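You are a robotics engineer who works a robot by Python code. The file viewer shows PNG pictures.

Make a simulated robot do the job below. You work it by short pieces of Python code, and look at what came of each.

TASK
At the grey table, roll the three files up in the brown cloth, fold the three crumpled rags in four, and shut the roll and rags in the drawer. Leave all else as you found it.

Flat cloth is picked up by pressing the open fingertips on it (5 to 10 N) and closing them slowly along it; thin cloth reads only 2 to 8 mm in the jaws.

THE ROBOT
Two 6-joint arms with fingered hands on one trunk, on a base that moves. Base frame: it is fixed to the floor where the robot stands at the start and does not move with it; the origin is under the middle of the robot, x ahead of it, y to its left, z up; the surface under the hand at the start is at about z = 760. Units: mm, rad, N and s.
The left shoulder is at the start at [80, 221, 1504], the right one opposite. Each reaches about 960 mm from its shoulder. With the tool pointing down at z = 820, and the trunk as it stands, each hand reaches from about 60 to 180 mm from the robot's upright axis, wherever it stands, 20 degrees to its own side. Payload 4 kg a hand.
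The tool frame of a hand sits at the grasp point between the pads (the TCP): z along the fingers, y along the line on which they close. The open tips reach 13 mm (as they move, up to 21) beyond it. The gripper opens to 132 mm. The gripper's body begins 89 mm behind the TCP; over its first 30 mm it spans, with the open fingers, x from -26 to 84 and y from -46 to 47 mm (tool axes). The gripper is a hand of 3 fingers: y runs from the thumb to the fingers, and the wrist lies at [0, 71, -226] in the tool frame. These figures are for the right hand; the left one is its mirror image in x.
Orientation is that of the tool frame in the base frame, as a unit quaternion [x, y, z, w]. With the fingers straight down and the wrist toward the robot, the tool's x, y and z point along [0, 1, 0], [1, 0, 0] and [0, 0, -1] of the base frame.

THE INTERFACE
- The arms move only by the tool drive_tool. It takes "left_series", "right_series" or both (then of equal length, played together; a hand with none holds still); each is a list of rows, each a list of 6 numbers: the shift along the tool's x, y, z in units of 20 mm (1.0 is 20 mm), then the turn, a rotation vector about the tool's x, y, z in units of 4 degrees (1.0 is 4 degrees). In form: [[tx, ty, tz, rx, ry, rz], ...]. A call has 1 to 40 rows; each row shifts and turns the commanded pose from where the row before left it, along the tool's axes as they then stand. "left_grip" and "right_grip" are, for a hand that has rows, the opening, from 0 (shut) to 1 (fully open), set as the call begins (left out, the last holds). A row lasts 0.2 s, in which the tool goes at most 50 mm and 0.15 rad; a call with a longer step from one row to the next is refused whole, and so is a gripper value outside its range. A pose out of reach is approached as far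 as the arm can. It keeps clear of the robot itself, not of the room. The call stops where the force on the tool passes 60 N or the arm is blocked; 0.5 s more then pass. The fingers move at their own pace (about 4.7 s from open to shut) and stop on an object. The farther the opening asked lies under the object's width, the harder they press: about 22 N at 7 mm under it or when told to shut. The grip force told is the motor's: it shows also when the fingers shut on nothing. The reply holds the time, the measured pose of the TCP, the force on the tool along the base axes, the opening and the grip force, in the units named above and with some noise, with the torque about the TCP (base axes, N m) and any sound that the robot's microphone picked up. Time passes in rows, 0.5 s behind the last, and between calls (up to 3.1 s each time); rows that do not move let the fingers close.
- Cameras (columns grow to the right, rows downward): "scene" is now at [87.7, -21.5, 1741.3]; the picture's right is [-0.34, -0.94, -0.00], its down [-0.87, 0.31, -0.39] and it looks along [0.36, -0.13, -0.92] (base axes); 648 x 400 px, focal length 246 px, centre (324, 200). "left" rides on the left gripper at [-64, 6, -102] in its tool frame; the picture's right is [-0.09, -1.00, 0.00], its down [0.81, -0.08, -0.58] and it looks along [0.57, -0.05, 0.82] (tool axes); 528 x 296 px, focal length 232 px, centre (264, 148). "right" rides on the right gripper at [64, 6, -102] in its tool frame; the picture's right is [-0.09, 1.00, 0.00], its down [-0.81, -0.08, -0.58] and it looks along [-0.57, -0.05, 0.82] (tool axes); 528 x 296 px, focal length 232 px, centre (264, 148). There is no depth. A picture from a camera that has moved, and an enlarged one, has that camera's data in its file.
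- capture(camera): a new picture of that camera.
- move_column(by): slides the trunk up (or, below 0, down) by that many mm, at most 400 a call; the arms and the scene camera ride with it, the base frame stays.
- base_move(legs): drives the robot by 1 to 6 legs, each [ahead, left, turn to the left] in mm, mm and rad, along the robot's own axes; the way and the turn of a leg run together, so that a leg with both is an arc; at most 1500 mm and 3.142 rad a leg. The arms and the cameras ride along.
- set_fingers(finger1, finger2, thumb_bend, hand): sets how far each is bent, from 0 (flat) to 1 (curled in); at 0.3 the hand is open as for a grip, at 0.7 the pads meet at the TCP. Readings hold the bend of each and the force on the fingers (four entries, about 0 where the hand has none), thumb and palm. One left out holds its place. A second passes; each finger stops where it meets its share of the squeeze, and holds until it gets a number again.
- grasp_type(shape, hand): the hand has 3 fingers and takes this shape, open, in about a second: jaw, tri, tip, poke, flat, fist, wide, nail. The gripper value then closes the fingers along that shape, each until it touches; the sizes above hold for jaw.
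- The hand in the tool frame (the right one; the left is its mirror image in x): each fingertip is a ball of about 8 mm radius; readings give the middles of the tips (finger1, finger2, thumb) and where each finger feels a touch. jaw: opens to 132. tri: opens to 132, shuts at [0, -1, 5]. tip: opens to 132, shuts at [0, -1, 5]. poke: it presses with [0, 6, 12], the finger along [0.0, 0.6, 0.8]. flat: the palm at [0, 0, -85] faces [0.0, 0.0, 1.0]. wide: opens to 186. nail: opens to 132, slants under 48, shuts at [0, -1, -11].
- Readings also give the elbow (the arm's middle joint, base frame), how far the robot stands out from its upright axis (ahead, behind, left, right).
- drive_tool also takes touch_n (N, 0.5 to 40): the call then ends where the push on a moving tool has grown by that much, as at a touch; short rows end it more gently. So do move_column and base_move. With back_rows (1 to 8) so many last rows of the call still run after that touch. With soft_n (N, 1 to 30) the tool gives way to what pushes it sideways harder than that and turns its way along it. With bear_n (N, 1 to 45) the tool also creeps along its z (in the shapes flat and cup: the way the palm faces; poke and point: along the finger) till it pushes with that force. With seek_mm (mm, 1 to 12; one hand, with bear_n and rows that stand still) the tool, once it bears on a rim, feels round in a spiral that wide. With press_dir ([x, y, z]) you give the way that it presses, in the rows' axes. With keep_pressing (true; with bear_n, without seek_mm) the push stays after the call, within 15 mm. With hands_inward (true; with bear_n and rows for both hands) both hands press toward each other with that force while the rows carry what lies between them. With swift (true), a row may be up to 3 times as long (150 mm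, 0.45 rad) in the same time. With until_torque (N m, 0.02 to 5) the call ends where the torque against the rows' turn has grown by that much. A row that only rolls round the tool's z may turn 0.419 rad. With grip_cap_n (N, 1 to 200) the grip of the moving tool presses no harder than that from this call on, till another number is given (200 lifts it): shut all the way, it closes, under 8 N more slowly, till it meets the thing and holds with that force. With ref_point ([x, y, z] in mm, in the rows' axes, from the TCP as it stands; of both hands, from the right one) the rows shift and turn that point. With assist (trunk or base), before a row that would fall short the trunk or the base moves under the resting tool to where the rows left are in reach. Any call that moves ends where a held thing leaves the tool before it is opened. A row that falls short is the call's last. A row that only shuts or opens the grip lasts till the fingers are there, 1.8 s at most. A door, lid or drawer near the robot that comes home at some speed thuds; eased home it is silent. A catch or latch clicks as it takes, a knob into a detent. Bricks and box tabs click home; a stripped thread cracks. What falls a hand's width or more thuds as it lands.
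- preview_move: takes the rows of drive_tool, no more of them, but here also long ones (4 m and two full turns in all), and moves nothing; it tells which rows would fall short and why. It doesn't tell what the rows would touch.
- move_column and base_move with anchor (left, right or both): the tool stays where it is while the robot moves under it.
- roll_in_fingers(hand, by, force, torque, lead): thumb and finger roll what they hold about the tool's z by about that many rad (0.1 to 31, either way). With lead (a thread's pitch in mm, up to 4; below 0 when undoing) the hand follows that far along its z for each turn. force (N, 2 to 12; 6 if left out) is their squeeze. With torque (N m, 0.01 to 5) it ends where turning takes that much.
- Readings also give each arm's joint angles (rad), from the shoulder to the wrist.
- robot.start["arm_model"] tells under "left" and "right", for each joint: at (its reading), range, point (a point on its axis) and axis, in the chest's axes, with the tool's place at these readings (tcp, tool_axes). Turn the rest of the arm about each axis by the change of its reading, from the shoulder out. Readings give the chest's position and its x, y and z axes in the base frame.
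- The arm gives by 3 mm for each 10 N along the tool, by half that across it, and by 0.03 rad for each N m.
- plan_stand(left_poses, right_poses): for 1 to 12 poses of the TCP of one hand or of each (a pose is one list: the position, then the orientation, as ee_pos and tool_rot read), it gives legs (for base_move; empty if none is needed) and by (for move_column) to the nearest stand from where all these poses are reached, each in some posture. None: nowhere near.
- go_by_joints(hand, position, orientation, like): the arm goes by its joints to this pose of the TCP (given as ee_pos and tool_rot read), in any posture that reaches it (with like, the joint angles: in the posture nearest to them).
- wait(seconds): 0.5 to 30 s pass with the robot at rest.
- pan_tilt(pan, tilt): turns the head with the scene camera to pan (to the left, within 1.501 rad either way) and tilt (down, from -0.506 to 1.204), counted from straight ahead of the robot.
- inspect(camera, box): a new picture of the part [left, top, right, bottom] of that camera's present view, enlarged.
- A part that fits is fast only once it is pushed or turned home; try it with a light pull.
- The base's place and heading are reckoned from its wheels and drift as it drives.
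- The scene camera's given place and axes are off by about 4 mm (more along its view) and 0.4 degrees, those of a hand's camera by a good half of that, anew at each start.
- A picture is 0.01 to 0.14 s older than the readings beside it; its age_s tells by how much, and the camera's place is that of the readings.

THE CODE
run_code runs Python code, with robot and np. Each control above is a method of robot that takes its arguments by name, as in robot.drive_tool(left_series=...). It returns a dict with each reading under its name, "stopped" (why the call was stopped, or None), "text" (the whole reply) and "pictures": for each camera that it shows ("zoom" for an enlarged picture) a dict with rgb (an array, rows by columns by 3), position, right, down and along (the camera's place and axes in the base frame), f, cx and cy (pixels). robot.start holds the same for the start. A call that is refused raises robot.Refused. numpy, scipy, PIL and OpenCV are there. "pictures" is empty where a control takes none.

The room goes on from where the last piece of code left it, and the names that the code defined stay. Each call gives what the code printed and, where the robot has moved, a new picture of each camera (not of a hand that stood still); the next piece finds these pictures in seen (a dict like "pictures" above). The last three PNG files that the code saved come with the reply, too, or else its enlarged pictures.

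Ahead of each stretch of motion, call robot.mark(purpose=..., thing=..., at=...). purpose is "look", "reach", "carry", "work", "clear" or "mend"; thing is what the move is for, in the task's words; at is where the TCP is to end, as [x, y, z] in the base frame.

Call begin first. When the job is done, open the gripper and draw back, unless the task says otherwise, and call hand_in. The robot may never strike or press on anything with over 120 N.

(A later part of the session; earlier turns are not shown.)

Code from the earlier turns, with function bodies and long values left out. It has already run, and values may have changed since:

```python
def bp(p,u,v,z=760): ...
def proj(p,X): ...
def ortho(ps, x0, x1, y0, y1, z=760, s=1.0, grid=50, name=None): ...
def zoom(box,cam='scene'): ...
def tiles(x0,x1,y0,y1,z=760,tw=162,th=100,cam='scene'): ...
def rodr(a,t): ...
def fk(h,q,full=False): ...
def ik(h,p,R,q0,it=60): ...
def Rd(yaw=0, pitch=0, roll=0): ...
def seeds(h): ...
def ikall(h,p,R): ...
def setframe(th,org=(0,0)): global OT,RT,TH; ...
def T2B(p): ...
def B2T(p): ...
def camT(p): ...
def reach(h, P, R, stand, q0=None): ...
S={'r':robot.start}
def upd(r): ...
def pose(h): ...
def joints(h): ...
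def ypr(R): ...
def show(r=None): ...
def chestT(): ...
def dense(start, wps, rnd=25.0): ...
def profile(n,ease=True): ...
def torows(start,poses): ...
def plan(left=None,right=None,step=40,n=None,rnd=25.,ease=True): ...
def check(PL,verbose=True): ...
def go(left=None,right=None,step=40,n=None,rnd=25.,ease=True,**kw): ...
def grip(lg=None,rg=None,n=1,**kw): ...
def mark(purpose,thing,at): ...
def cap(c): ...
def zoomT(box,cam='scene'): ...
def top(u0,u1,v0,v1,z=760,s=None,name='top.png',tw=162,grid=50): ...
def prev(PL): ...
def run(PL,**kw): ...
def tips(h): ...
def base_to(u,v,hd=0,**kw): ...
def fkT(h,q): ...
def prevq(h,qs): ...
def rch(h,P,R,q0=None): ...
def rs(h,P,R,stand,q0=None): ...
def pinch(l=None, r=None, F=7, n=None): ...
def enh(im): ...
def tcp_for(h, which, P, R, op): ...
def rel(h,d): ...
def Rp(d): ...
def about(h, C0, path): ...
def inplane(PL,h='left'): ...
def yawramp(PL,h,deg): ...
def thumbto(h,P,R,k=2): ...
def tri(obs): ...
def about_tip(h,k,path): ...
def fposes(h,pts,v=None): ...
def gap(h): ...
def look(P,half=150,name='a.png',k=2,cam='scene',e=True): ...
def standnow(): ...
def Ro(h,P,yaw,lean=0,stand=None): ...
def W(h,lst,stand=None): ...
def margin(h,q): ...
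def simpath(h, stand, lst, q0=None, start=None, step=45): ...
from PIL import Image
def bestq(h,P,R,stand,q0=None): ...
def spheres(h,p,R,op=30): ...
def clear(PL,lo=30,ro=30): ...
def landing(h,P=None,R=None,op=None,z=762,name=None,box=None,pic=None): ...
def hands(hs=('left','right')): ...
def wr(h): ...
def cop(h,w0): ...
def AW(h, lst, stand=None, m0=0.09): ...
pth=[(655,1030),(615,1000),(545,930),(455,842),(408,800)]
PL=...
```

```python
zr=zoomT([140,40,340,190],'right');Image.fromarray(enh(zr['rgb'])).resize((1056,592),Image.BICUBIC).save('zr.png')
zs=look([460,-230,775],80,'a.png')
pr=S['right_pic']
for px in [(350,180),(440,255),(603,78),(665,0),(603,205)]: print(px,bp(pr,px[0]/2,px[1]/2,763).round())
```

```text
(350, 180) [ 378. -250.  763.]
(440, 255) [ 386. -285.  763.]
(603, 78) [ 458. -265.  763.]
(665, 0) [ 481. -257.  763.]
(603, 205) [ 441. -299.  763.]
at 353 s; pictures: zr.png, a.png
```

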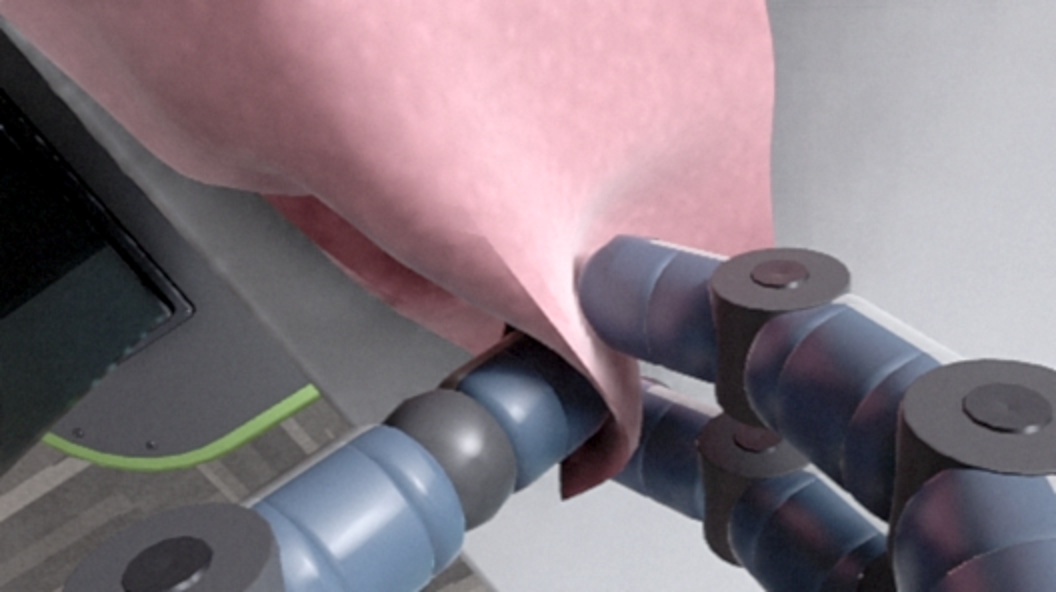

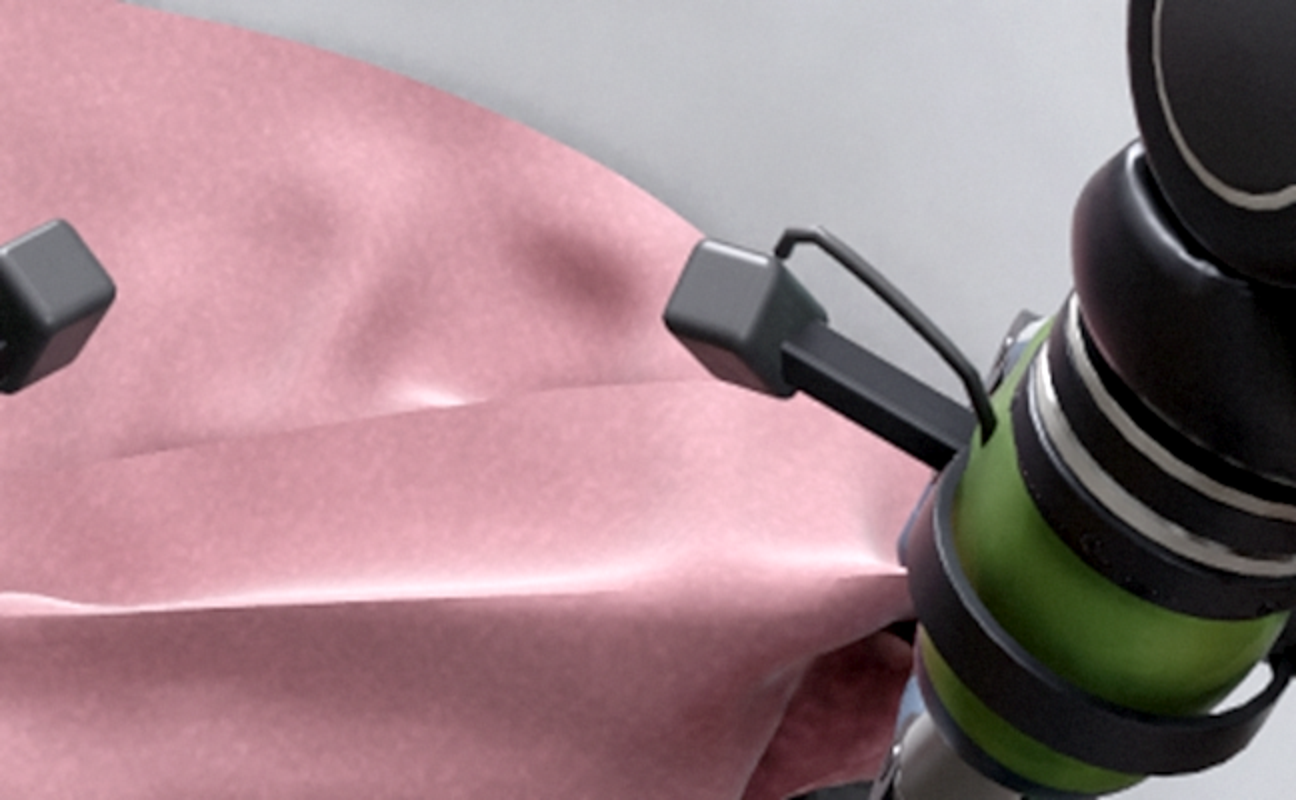

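```python
PL=plan(left=AW('left',[(465,-69,838,35,6),(532,-70,800,35,2)]),right=AW('right',[(470,-290,815,-22,4),(535,-291,792,-18,2)]),step=20,rnd=25)
print(clear(PL,0,0).min(),prev(PL))
mark('work','pink rag',[532,-70,800])
run(PL)
hands();_=top(350,660,-380,10,name='top.png',tw=108)
```

```text
l (465, -69, 838, 35) lean 6.0 m 0.12 | l (532, -70, 800, 35) lean 2.0 m 0.15 | 
r (470, -290, 815, -22) lean 8.0 m 0.11 | r (535, -291, 792, -18) lean 6.0 m 0.11 | 
69 []
t 355.8 stopped: None | base [ 135. -174.] -0.2 chest z 1495.6
  left [532.  -69.3 800.5] ypr [35.1  1.4 -1.7] open 0.0 gripF 22.7 F [-0.2  0.6  1.4] ff [0.0, 0.0, 0.1, 0.0, 0.1, 0.0] q [-0.18 -0.    1.41  0.51 -1.86  0.82]
  right [ 534.9 -290.6  792.2] ypr [-18.1   5.1   3.5] open 0.0 gripF 22.0 F [-0.6 -0.  -0.9] ff [0.0, 0.0, 0.0, 0.0, 0.1, 0.0] q [-0.22  0.    1.39  0.36 -1.9   0.53]
   left joints allow a turn about the tool's z of: [0.349, -2.094] | right joints allow a turn about the tool's z of: [2.443, -3.665]
gaps 6.3 12.8
at 356 s; pictures: scene, right, left, left.png, right.png, top.png
```

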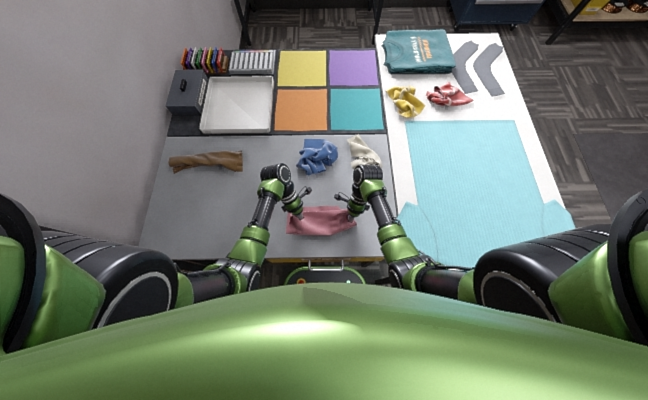

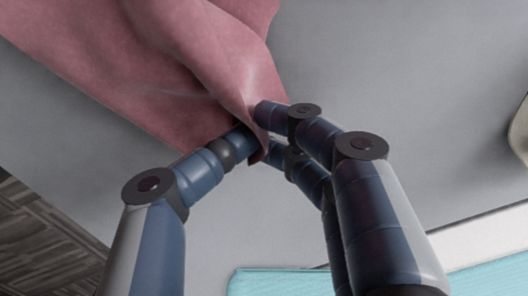

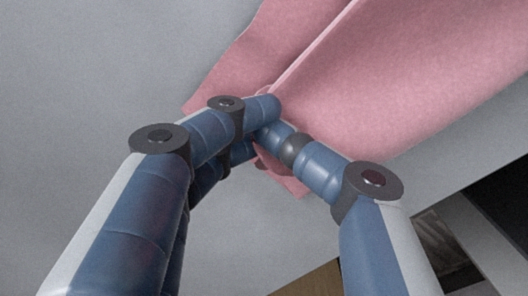

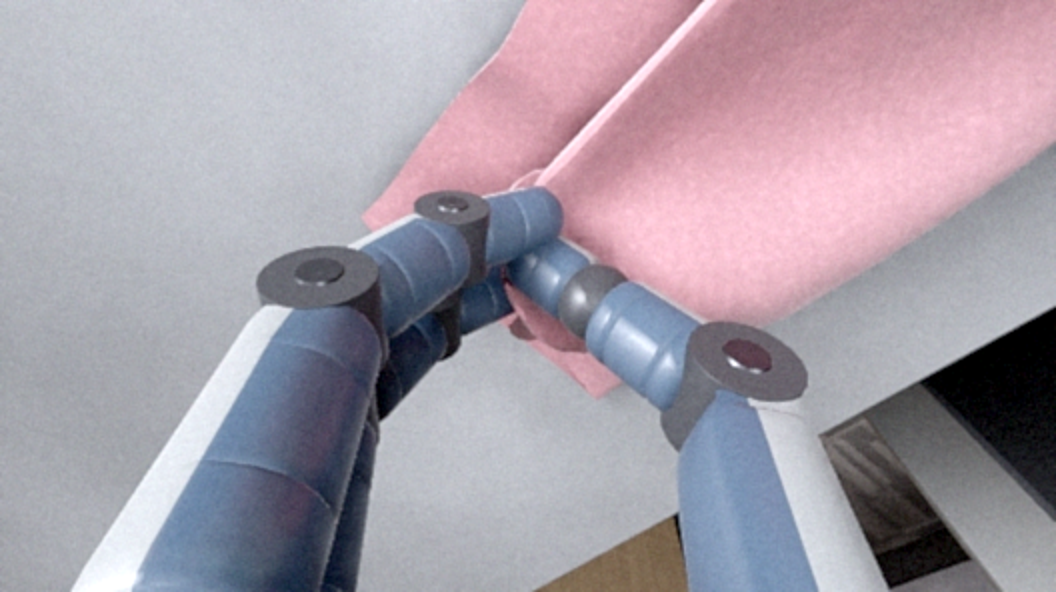

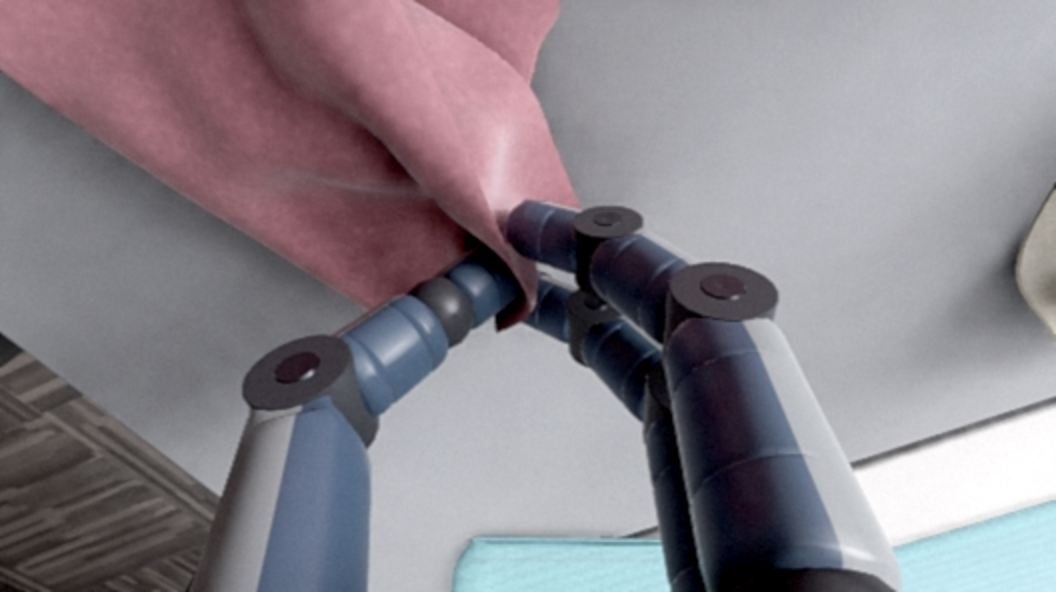

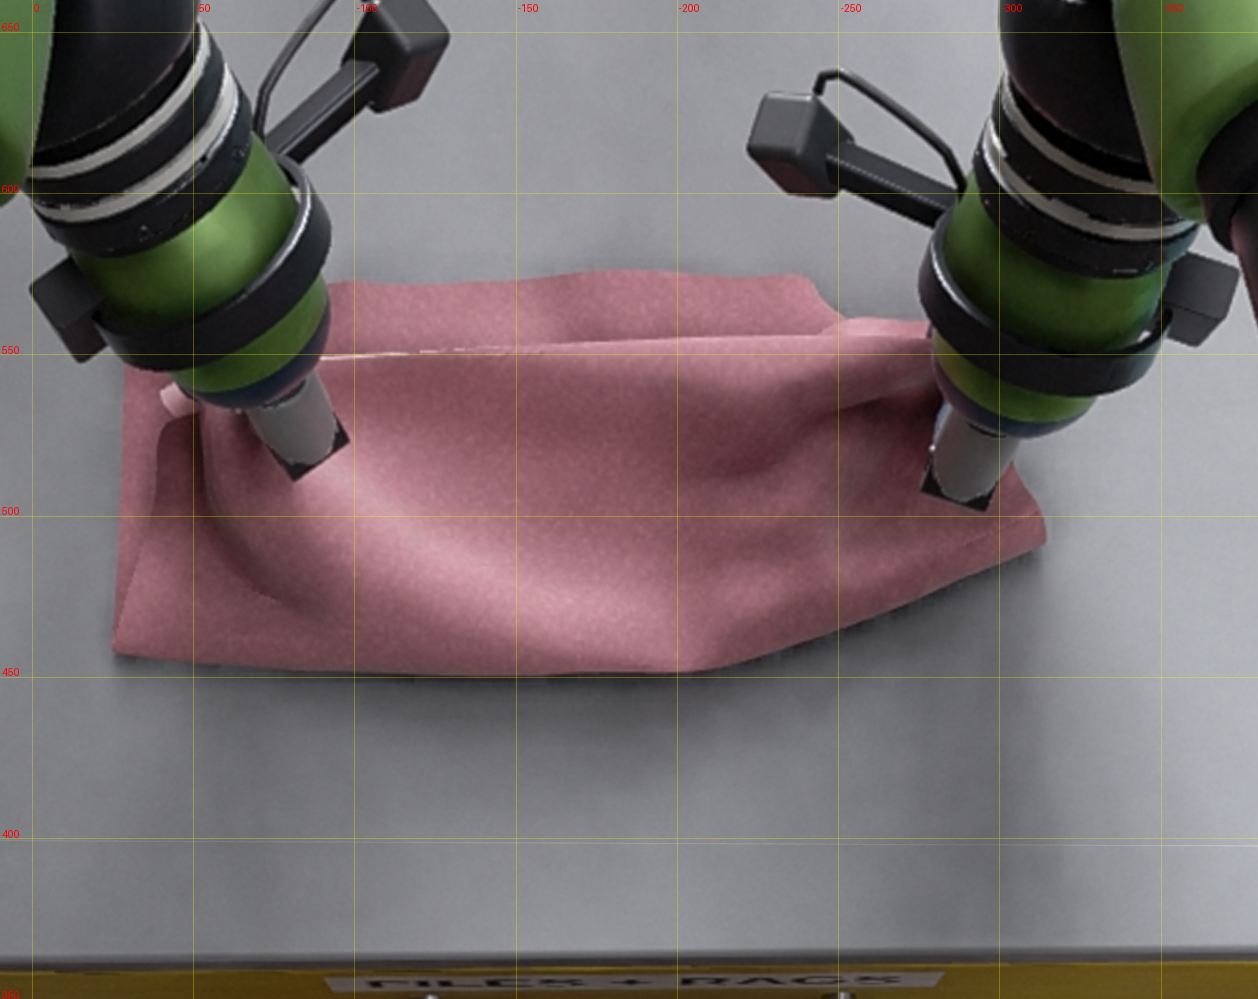

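```python
mark('clear','pink rag',[540,-330,870])
go(right=[([537,-292,780],Rd(-12))],step=8)
grip(rg=40,n=2)
go(right=AW('right',[(537,-295,815,-12),(545,-350,870,-45,5)]),step=30)
hands(['right']);_=top(400,640,-360,-10,name='top.png',tw=108)
```

```text
t 357.7 stopped: None | base [ 135. -174.] -0.2 chest z 1495.6
  left [532.  -69.3 800.4] ypr [35.   1.3 -1.8] open 0.0 gripF 21.7 F [-0.   0.6  1.5] ff [0.0, 0.0, 0.0, 0.1, 0.0, 0.0] q [-0.18 -0.    1.41  0.51 -1.86  0.82]
  right [ 536.9 -292.2  779.9] ypr [-12.2  -0.4   0. ] open 0.0 gripF 22.5 F [-1.   0.  -0.8] ff [0.0, 0.0, 0.0, 0.0, 0.0, 0.1] q [-0.23  0.11  1.22  0.3  -1.96  0.47]
   right joints allow a turn about the tool's z of: [2.443, -0.349]
t 358.9 stopped: None | base [ 135. -174.] -0.2 chest z 1495.6
  left [532.  -69.3 800.4] ypr [35.1  1.3 -1.8] open 0.0 gripF 22.0 F [0.  1.1 1.2] ff [0.0, 0.0, 0.0, 0.0, 0.0, 0.0] q [-0.18 -0.    1.41  0.51 -1.86  0.82]
  right [ 537.  -292.4  779.8] ypr [-12.2  -0.4  -0.2] open 40.7 gripF 0.0 F [-1.1 -0.3 -0.7] ff [0.1, 0.1, 0.0, 0.1, 0.1, 0.0] q [-0.23  0.11  1.21  0.3  -1.96  0.47]
   right joints allow a turn about the tool's z of: [2.443, -0.349]
r (537, -295, 815, -12) lean 12.0 m 0.1 | r (545, -350, 870, -45) lean 13.0 m 0.1 | 
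t 361.6 stopped: None | base [ 135. -174.] -0.2 chest z 1495.6
  left [531.9 -69.4 800.4] ypr [35.1  1.4 -1.7] open 0.0 gripF 21.9 F [0.2 1.7 1.3] ff [0.1, 0.0, 0.0, 0.0, 0.0, 0.0] q [-0.18  0.    1.41  0.51 -1.86  0.82]
  right [ 545.2 -350.6  869.7] ypr [-45.5   7.5  10.8] open 40.7 gripF 0.0 F [-2.1 -2.1 -1.4] ff [0.0, 0.1, 0.0, 0.0, 0.1, 0.0] q [ 0.03 -0.15  1.77  0.53 -1.91  0.79]
   right joints allow a turn about the tool's z of: [2.094, -0.175]
gaps 6.3 57.0
at 362 s; pictures: scene, right, right.png, top.png
```

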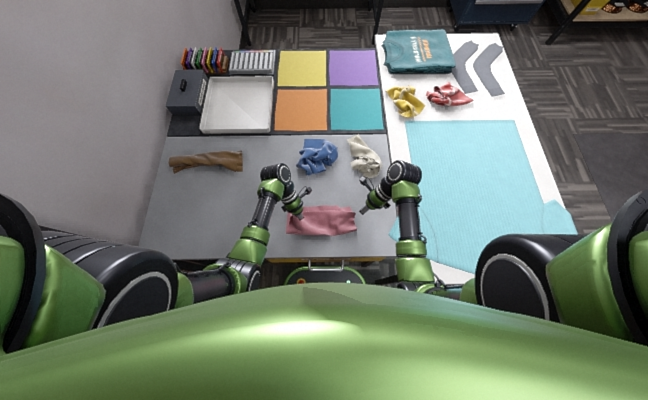

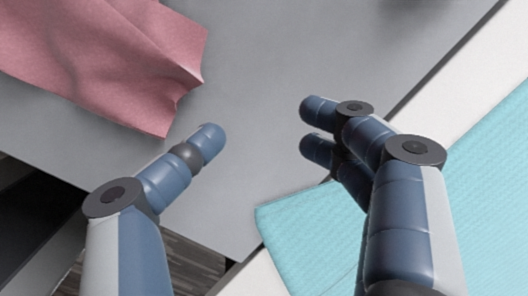

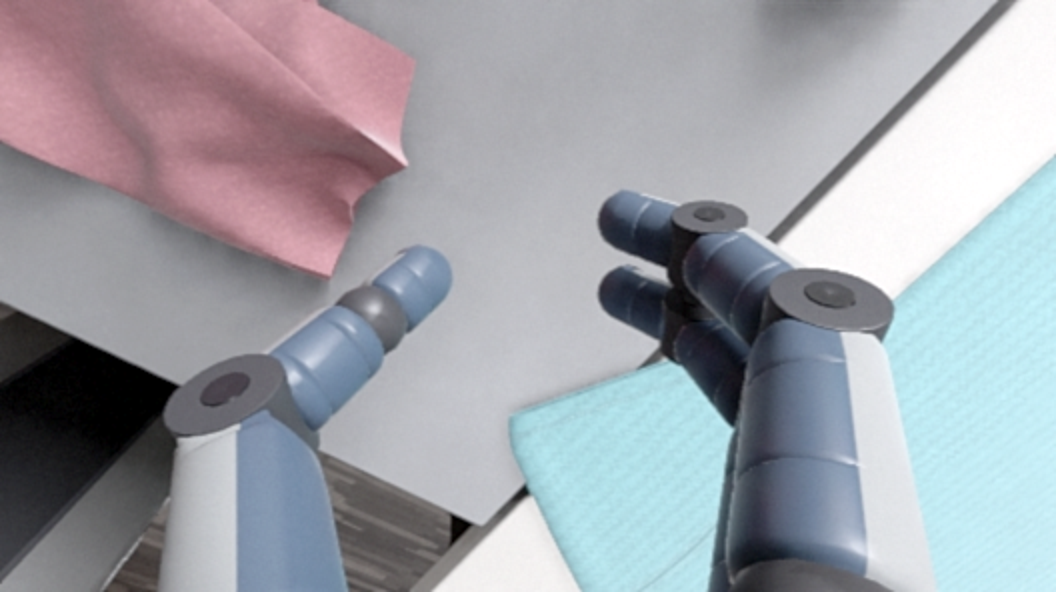

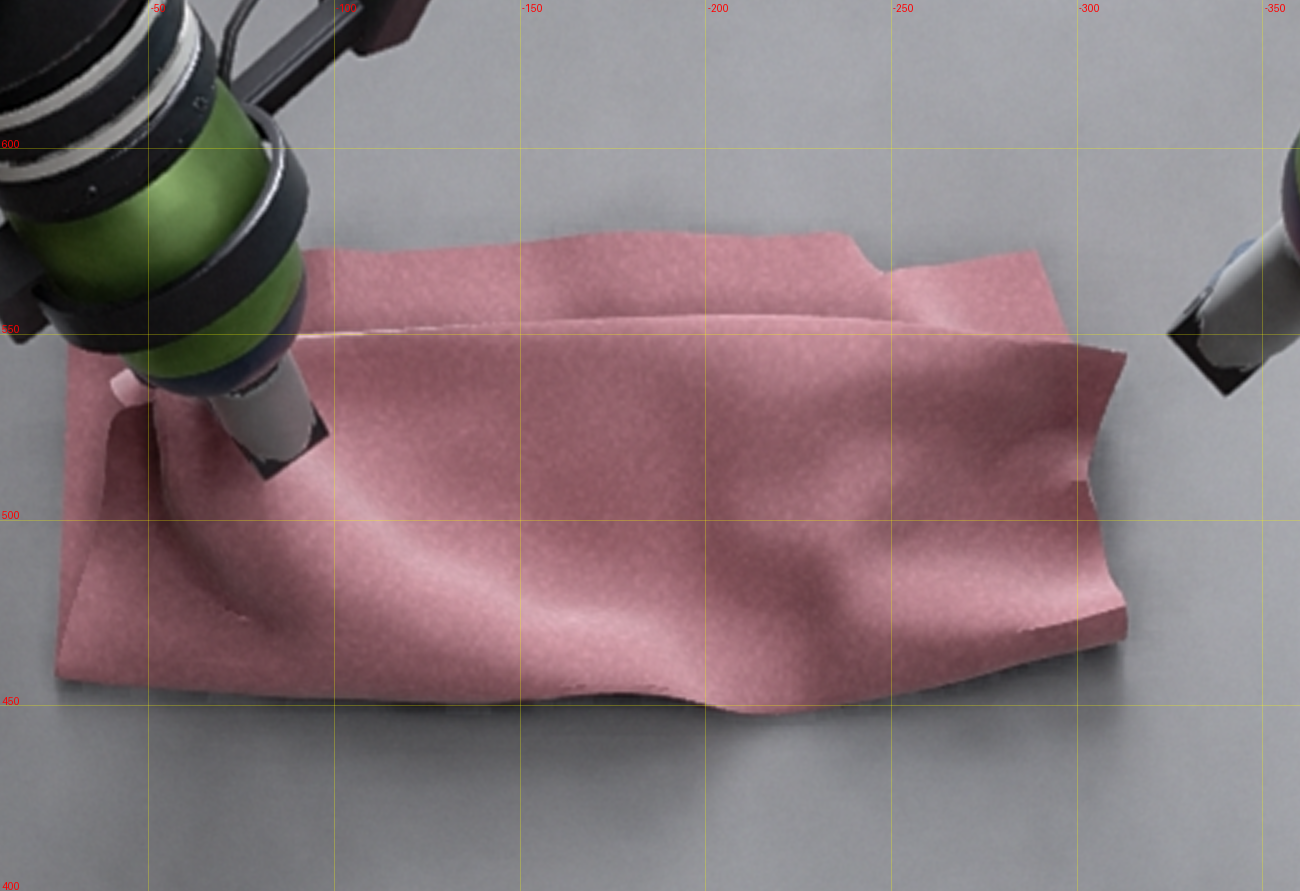

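```python
def zz(h,box,name):
    z=zoomT(box,h);im=enh(z['rgb']);Image.fromarray(im).resize((im.shape[1]*2,im.shape[0]*2),Image.BICUBIC).save(name);return z
zr=zz('right',[40,0,260,150],'zr.png')
zs=look([530,-255,775],55,'a.png')
zl=zz('left',[170,0,400,130],'zl.png')
```

```text
at 362 s; pictures: zr.png, a.png, zl.png
```

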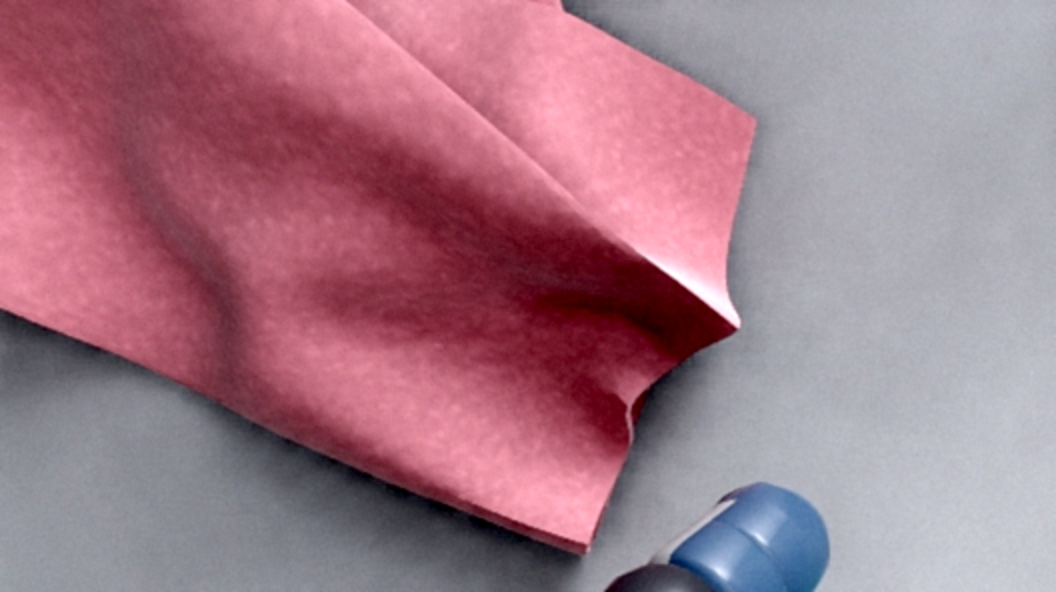

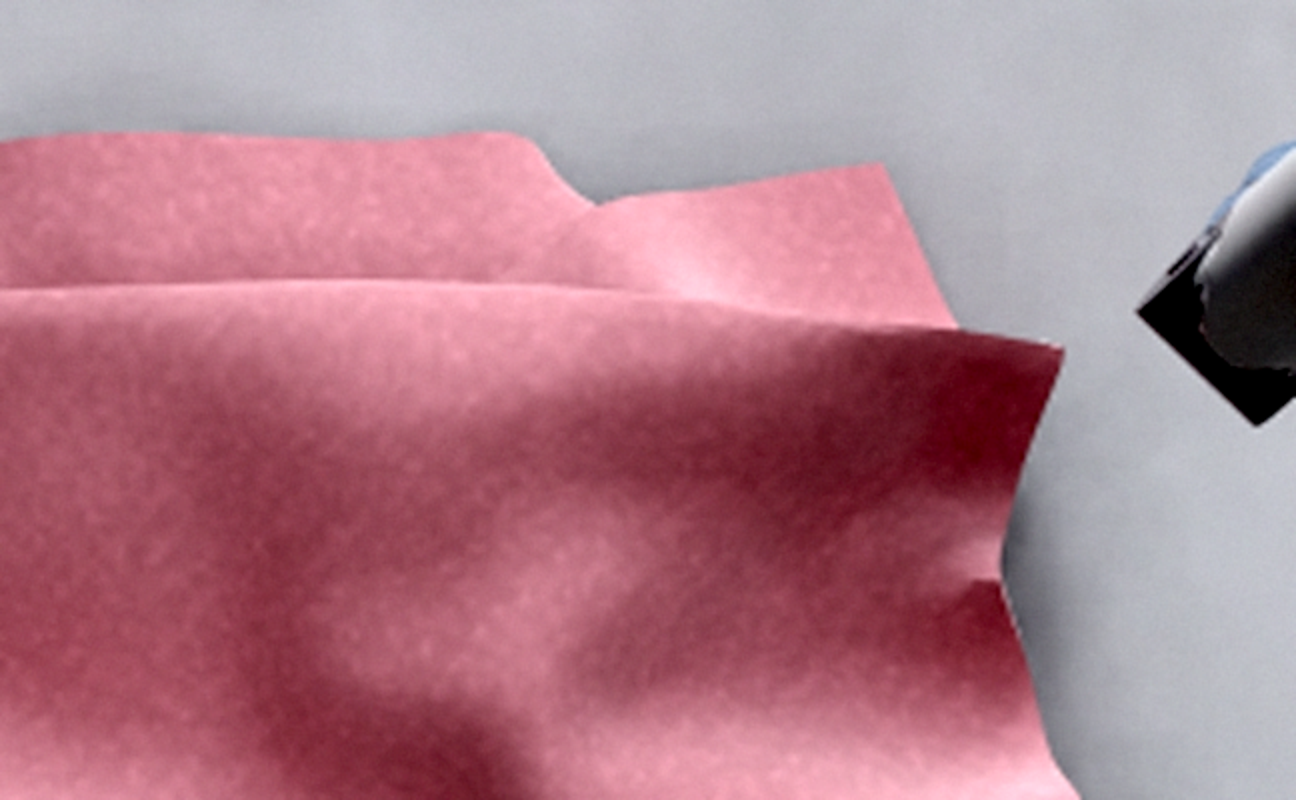

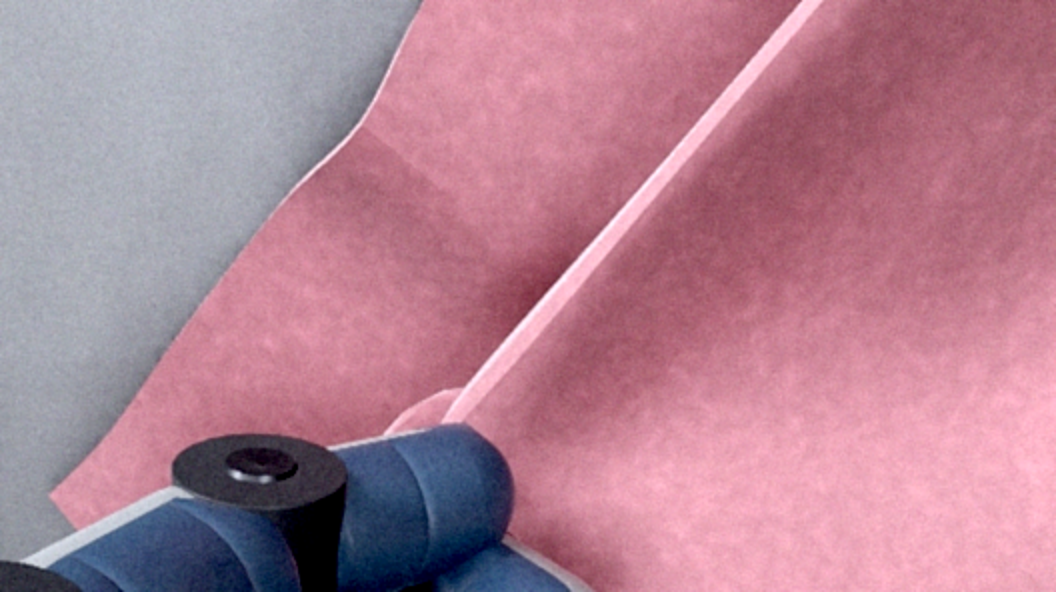

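```python
mark('work','pink rag',[548,-277,776])
go(right=AW('right',[(533,-285,822,-12),(532,-278,800,-8),(532,-277,777.5,-6,0,1)]),step=22,rnd=10,rg=32)
w0=wr('right')
grip(rg=32,n=2,bear_n=5)
print(cop('right',w0))
p0,R0_=pose('right')
go(right=[(p0+[8,-1,0],R0_)],n=2,ease=False,rg=54,bear_n=5)
p0,R0_=pose('right')
go(right=[(p0+[9,-1,0],R0_)],n=2,ease=False,rg=76,bear_n=5)
hands(['right']);_=top(400,640,-360,-10,name='top.png',tw=108)
```

```text
r (533, -285, 822, -12) lean 14.0 m 0.12 | r (532, -278, 800, -8) lean 10.0 m 0.11 | r (532, -277, 778, -6) lean 0.0 m 0.05 | 
t 365.1 stopped: None | base [ 135. -174.] -0.2 chest z 1495.6
  left [531.9 -69.3 800.4] ypr [35.   1.3 -1.8] open 0.0 gripF 21.4 F [0.3 1.3 1.6] ff [0.1, 0.1, 0.0, 0.1, 0.0, 0.0] q [-0.18 -0.    1.41  0.51 -1.86  0.82]
  right [ 532.1 -276.9  777.3] ypr [-6.3  0.2  0. ] open 30.9 gripF 0.1 F [-0.5 -0.2 -0.7] ff [0.0, 0.0, 0.0, 0.0, 0.0, 0.0] q [-0.29  0.11  1.2   0.27 -1.96  0.42]
   right joints allow a turn about the tool's z of: [2.443, -3.491]
t 366.1 stopped: None | base [ 135. -174.] -0.2 chest z 1495.7
  left [531.8 -69.3 800.4] ypr [35.   1.3 -1.8] open 0.0 gripF 22.0 F [-0.2  1.3  1.1] ff [0.0, 0.0, 0.0, 0.0, 0.1, 0.1] q [-0.18 -0.    1.41  0.51 -1.86  0.82]
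  right [ 531.8 -276.7  775.8] ypr [-6.2  0.2  0. ] open 31.5 gripF 0.0 F [-1.1 -0.8  4.3] ff [0.0, 0.1, 0.0, 0.0, 0.0, 0.1] q [-0.29  0.12  1.19  0.27 -1.95  0.42]
   right joints allow a turn about the tool's z of: [2.443, -3.491]
Fz 5.0 cop x -4 y -12
t 367.2 stopped: None | base [ 135. -174.] -0.2 chest z 1495.5
  left [531.8 -69.1 800.4] ypr [35.1  1.3 -1.8] open 0.0 gripF 21.9 F [0.1 1.2 1.2] ff [0.0, 0.1, 0.0, 0.0, 0.0, 0.0] q [-0.18 -0.    1.41  0.51 -1.86  0.82]
  right [ 540.4 -277.8  774.2] ypr [-6.3  0.1 -0.1] open 45.8 gripF 16.0 F [-0.8  0.2 -0.5] ff [0.0, 0.0, 0.1, 0.2, 0.0, 0.0] q [-0.28  0.14  1.16  0.26 -1.94  0.4 ]
   right joints allow a turn about the tool's z of: [2.618, -3.491]
t 368.2 stopped: None | base [ 135. -174.] -0.2 chest z 1495.6
  left [532.1 -69.2 800.4] ypr [35.1  1.3 -1.8] open 0.0 gripF 22.1 F [0.  1.1 1.2] ff [0.1, 0.1, 0.0, 0.1, 0.1, 0.1] q [-0.18 -0.    1.41  0.51 -1.86  0.82]
  right [ 550.1 -278.7  774.4] ypr [-6.3 -0.   0. ] open 87.1 gripF 0.1 F [0.1 0.1 2.2] ff [0.0, 0.0, 0.0, 0.0, 0.1, 0.0] q [-0.28  0.17  1.12  0.26 -1.94  0.39]
   right joints allow a turn about the tool's z of: [2.618, -3.491]
gaps 6.3 102.8
at 369 s; pictures: scene, right, right.png, top.png
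```

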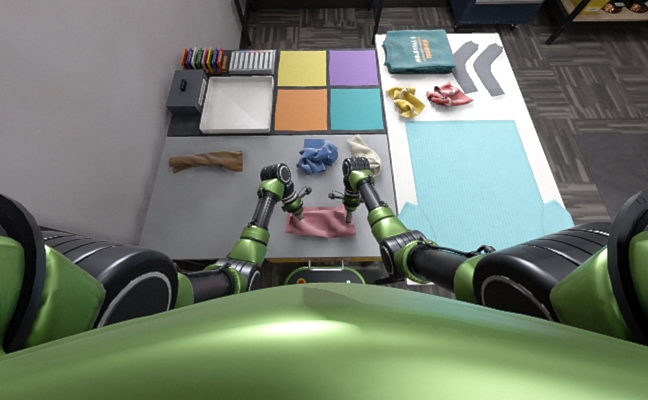

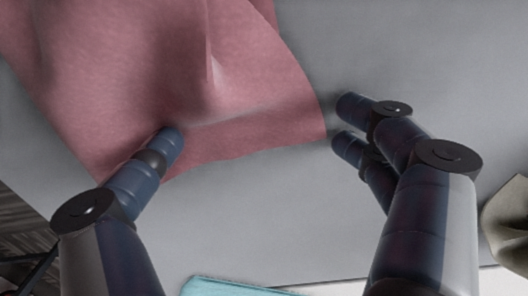

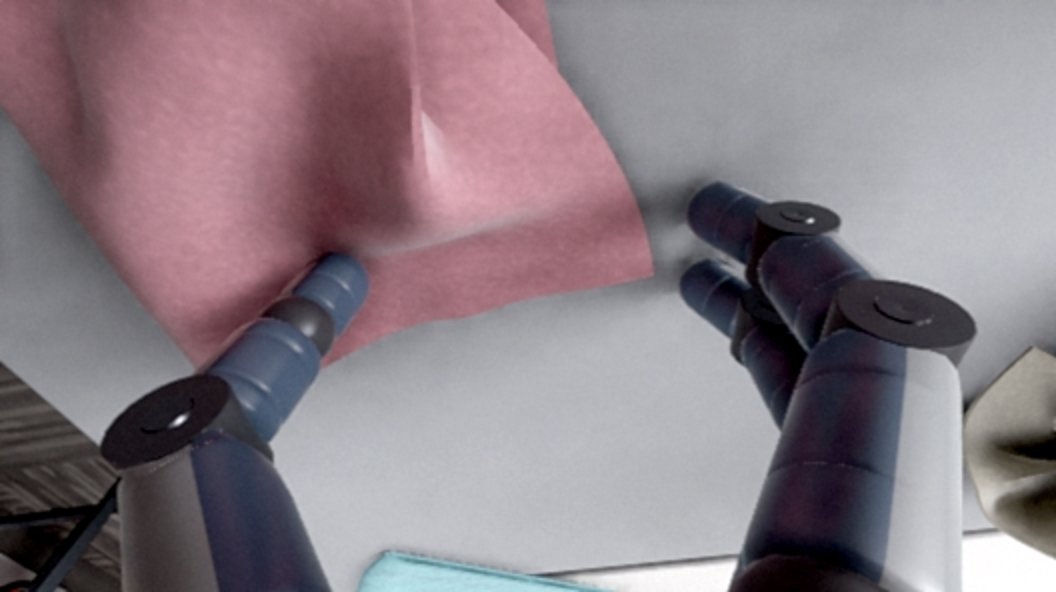

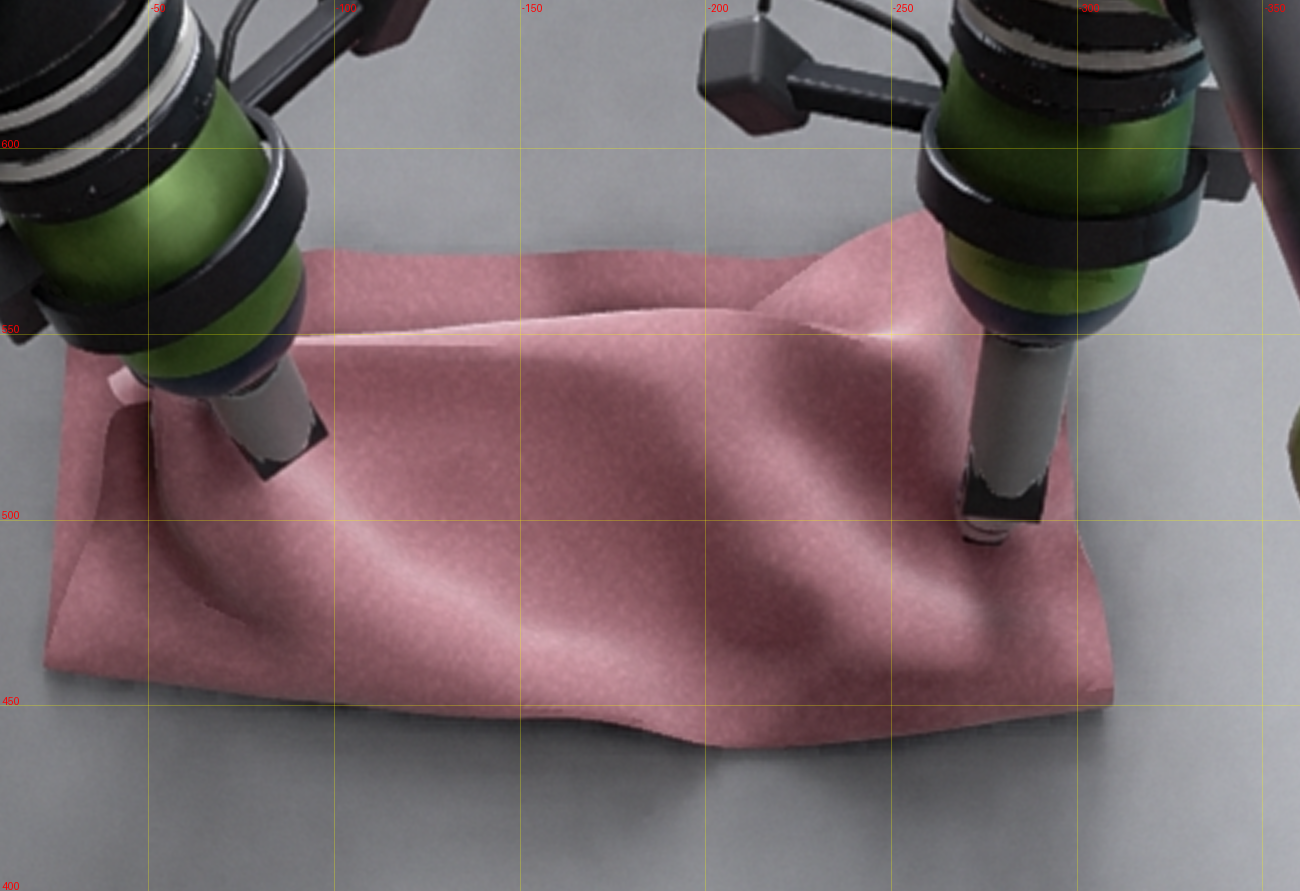

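```python
mark('work','pink rag',[550,-66,826])
go(left=AW('left',[(550,-65,826,25,14)]),step=14)
hands(['left']);zl=zz('left',[170,0,400,130],'zl.png');_=top(400,640,-360,-10,name='top.png',tw=108)
```

```text
l (550, -65, 826, 25) lean 14.0 m 0.17 | 
t 370.8 stopped: None | base [ 135. -174.] -0.2 chest z 1495.6
  left [549.3 -65.3 825.7] ypr [25.8 10.  -9.2] open 0.0 gripF 21.8 F [-0.1  0.7  0.1] ff [0.0, 0.0, 0.1, 0.0, 0.1, 0.0] q [-0.18 -0.08  1.58  0.42 -1.85  0.6 ]
  right [ 549.  -278.5  774.7] ypr [-6.3 -0.2 -0. ] open 75.4 gripF 0.0 F [-1.6  0.2  3.3] ff [0.0, 0.1, 0.0, 0.1, 0.0, 0.1] q [-0.28  0.17  1.12  0.26 -1.94  0.39]
   left joints allow a turn about the tool's z of: [3.665, -2.094]
gaps 6.3 92.2
at 371 s; pictures: scene, right, left, left.png, zl.png, top.png
```

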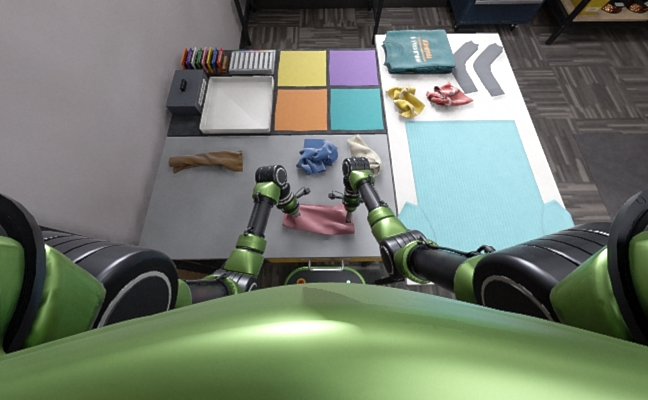

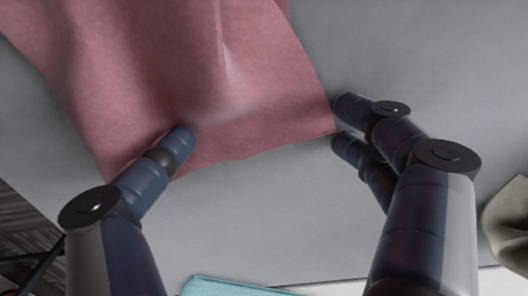

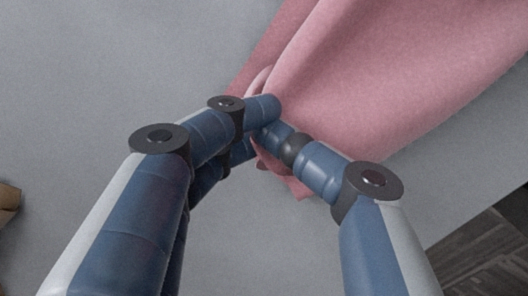

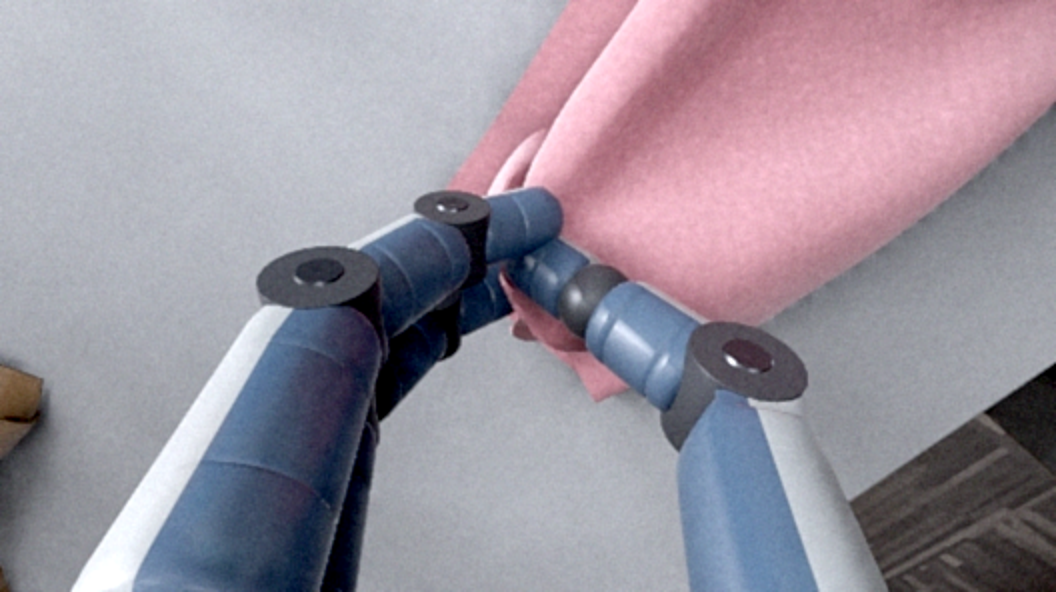

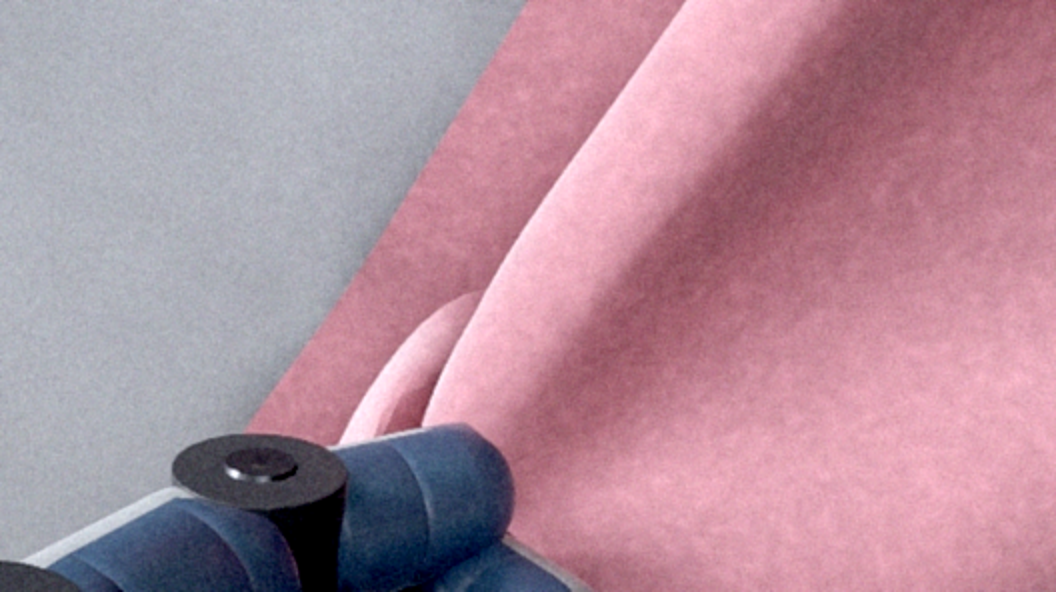

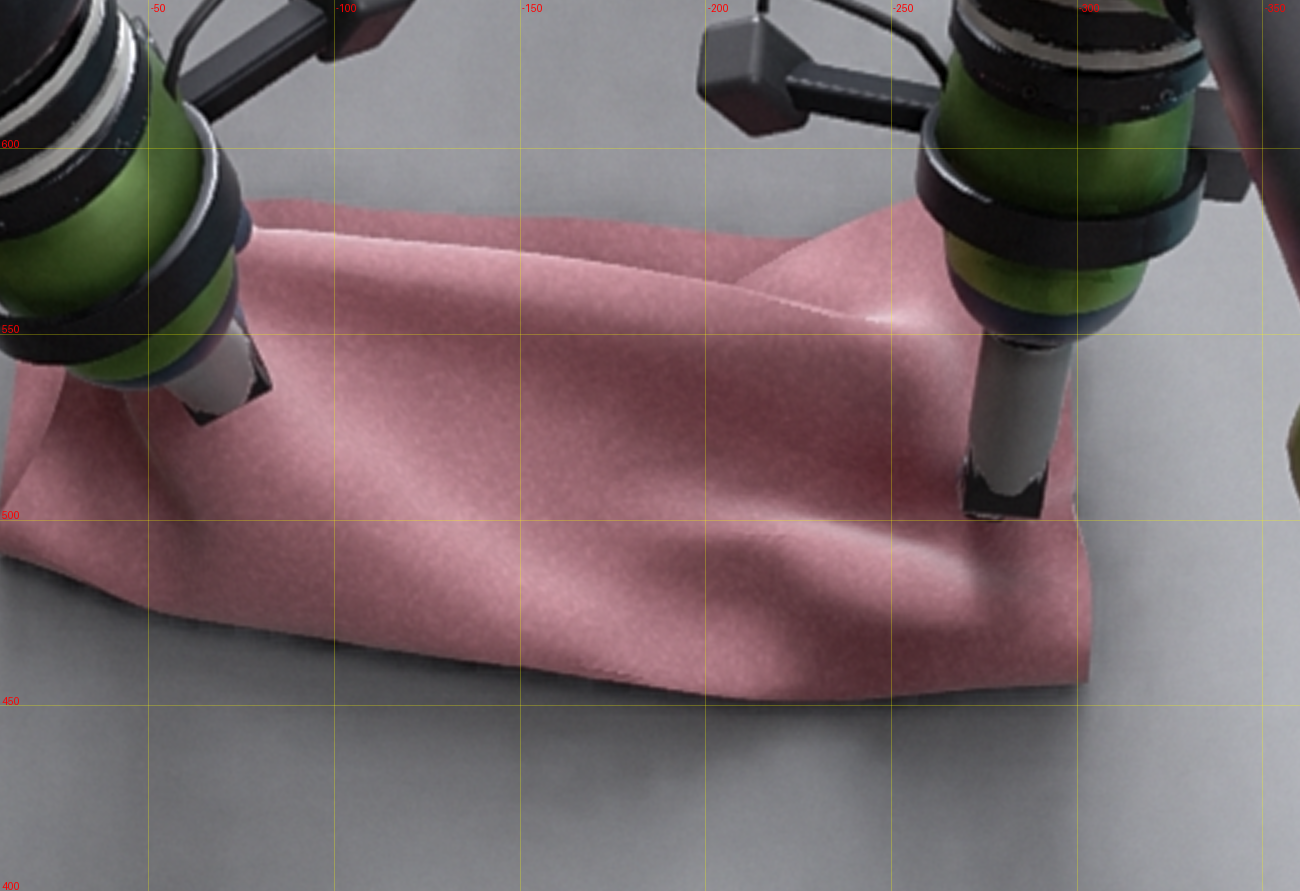

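```python
mark('work','pink rag',[505,-62,788])
go(left=AW('left',[(545,-63,806,22,10),(525,-62,795,20,8),(503,-61,789,20,6)]),step=12,rnd=8)
hands(['left']);_=top(400,640,-340,20,name='top.png',tw=108)
```

```text
l (545, -63, 806, 22) lean 10.0 m 0.14 | l (525, -62, 795, 20) lean 8.0 m 0.14 | l (503, -61, 789, 20) lean 6.0 m 0.13 | 
t 373.0 stopped: None | base [ 135. -174.] -0.2 chest z 1495.6
  left [503.4 -61.  789.5] ypr [20.3  4.6 -4.4] open 0.0 gripF 22.5 F [0.  0.3 0.9] ff [0.0, 0.1, 0.0, 0.0, 0.0, 0.0] q [-0.21 -0.09  1.48  0.39 -1.88  0.56]
  right [ 549.5 -278.5  774.9] ypr [-6.3 -0.2 -0. ] open 76.4 gripF 0.0 F [ 0.  -0.6  3.1] ff [0.1, 0.0, 0.1, 0.0, 0.0, 0.1] q [-0.28  0.17  1.12  0.26 -1.94  0.39]
   left joints allow a turn about the tool's z of: [3.665, -2.269]
gaps 6.3 93.2
at 373 s; pictures: scene, left, left.png, top.png
```

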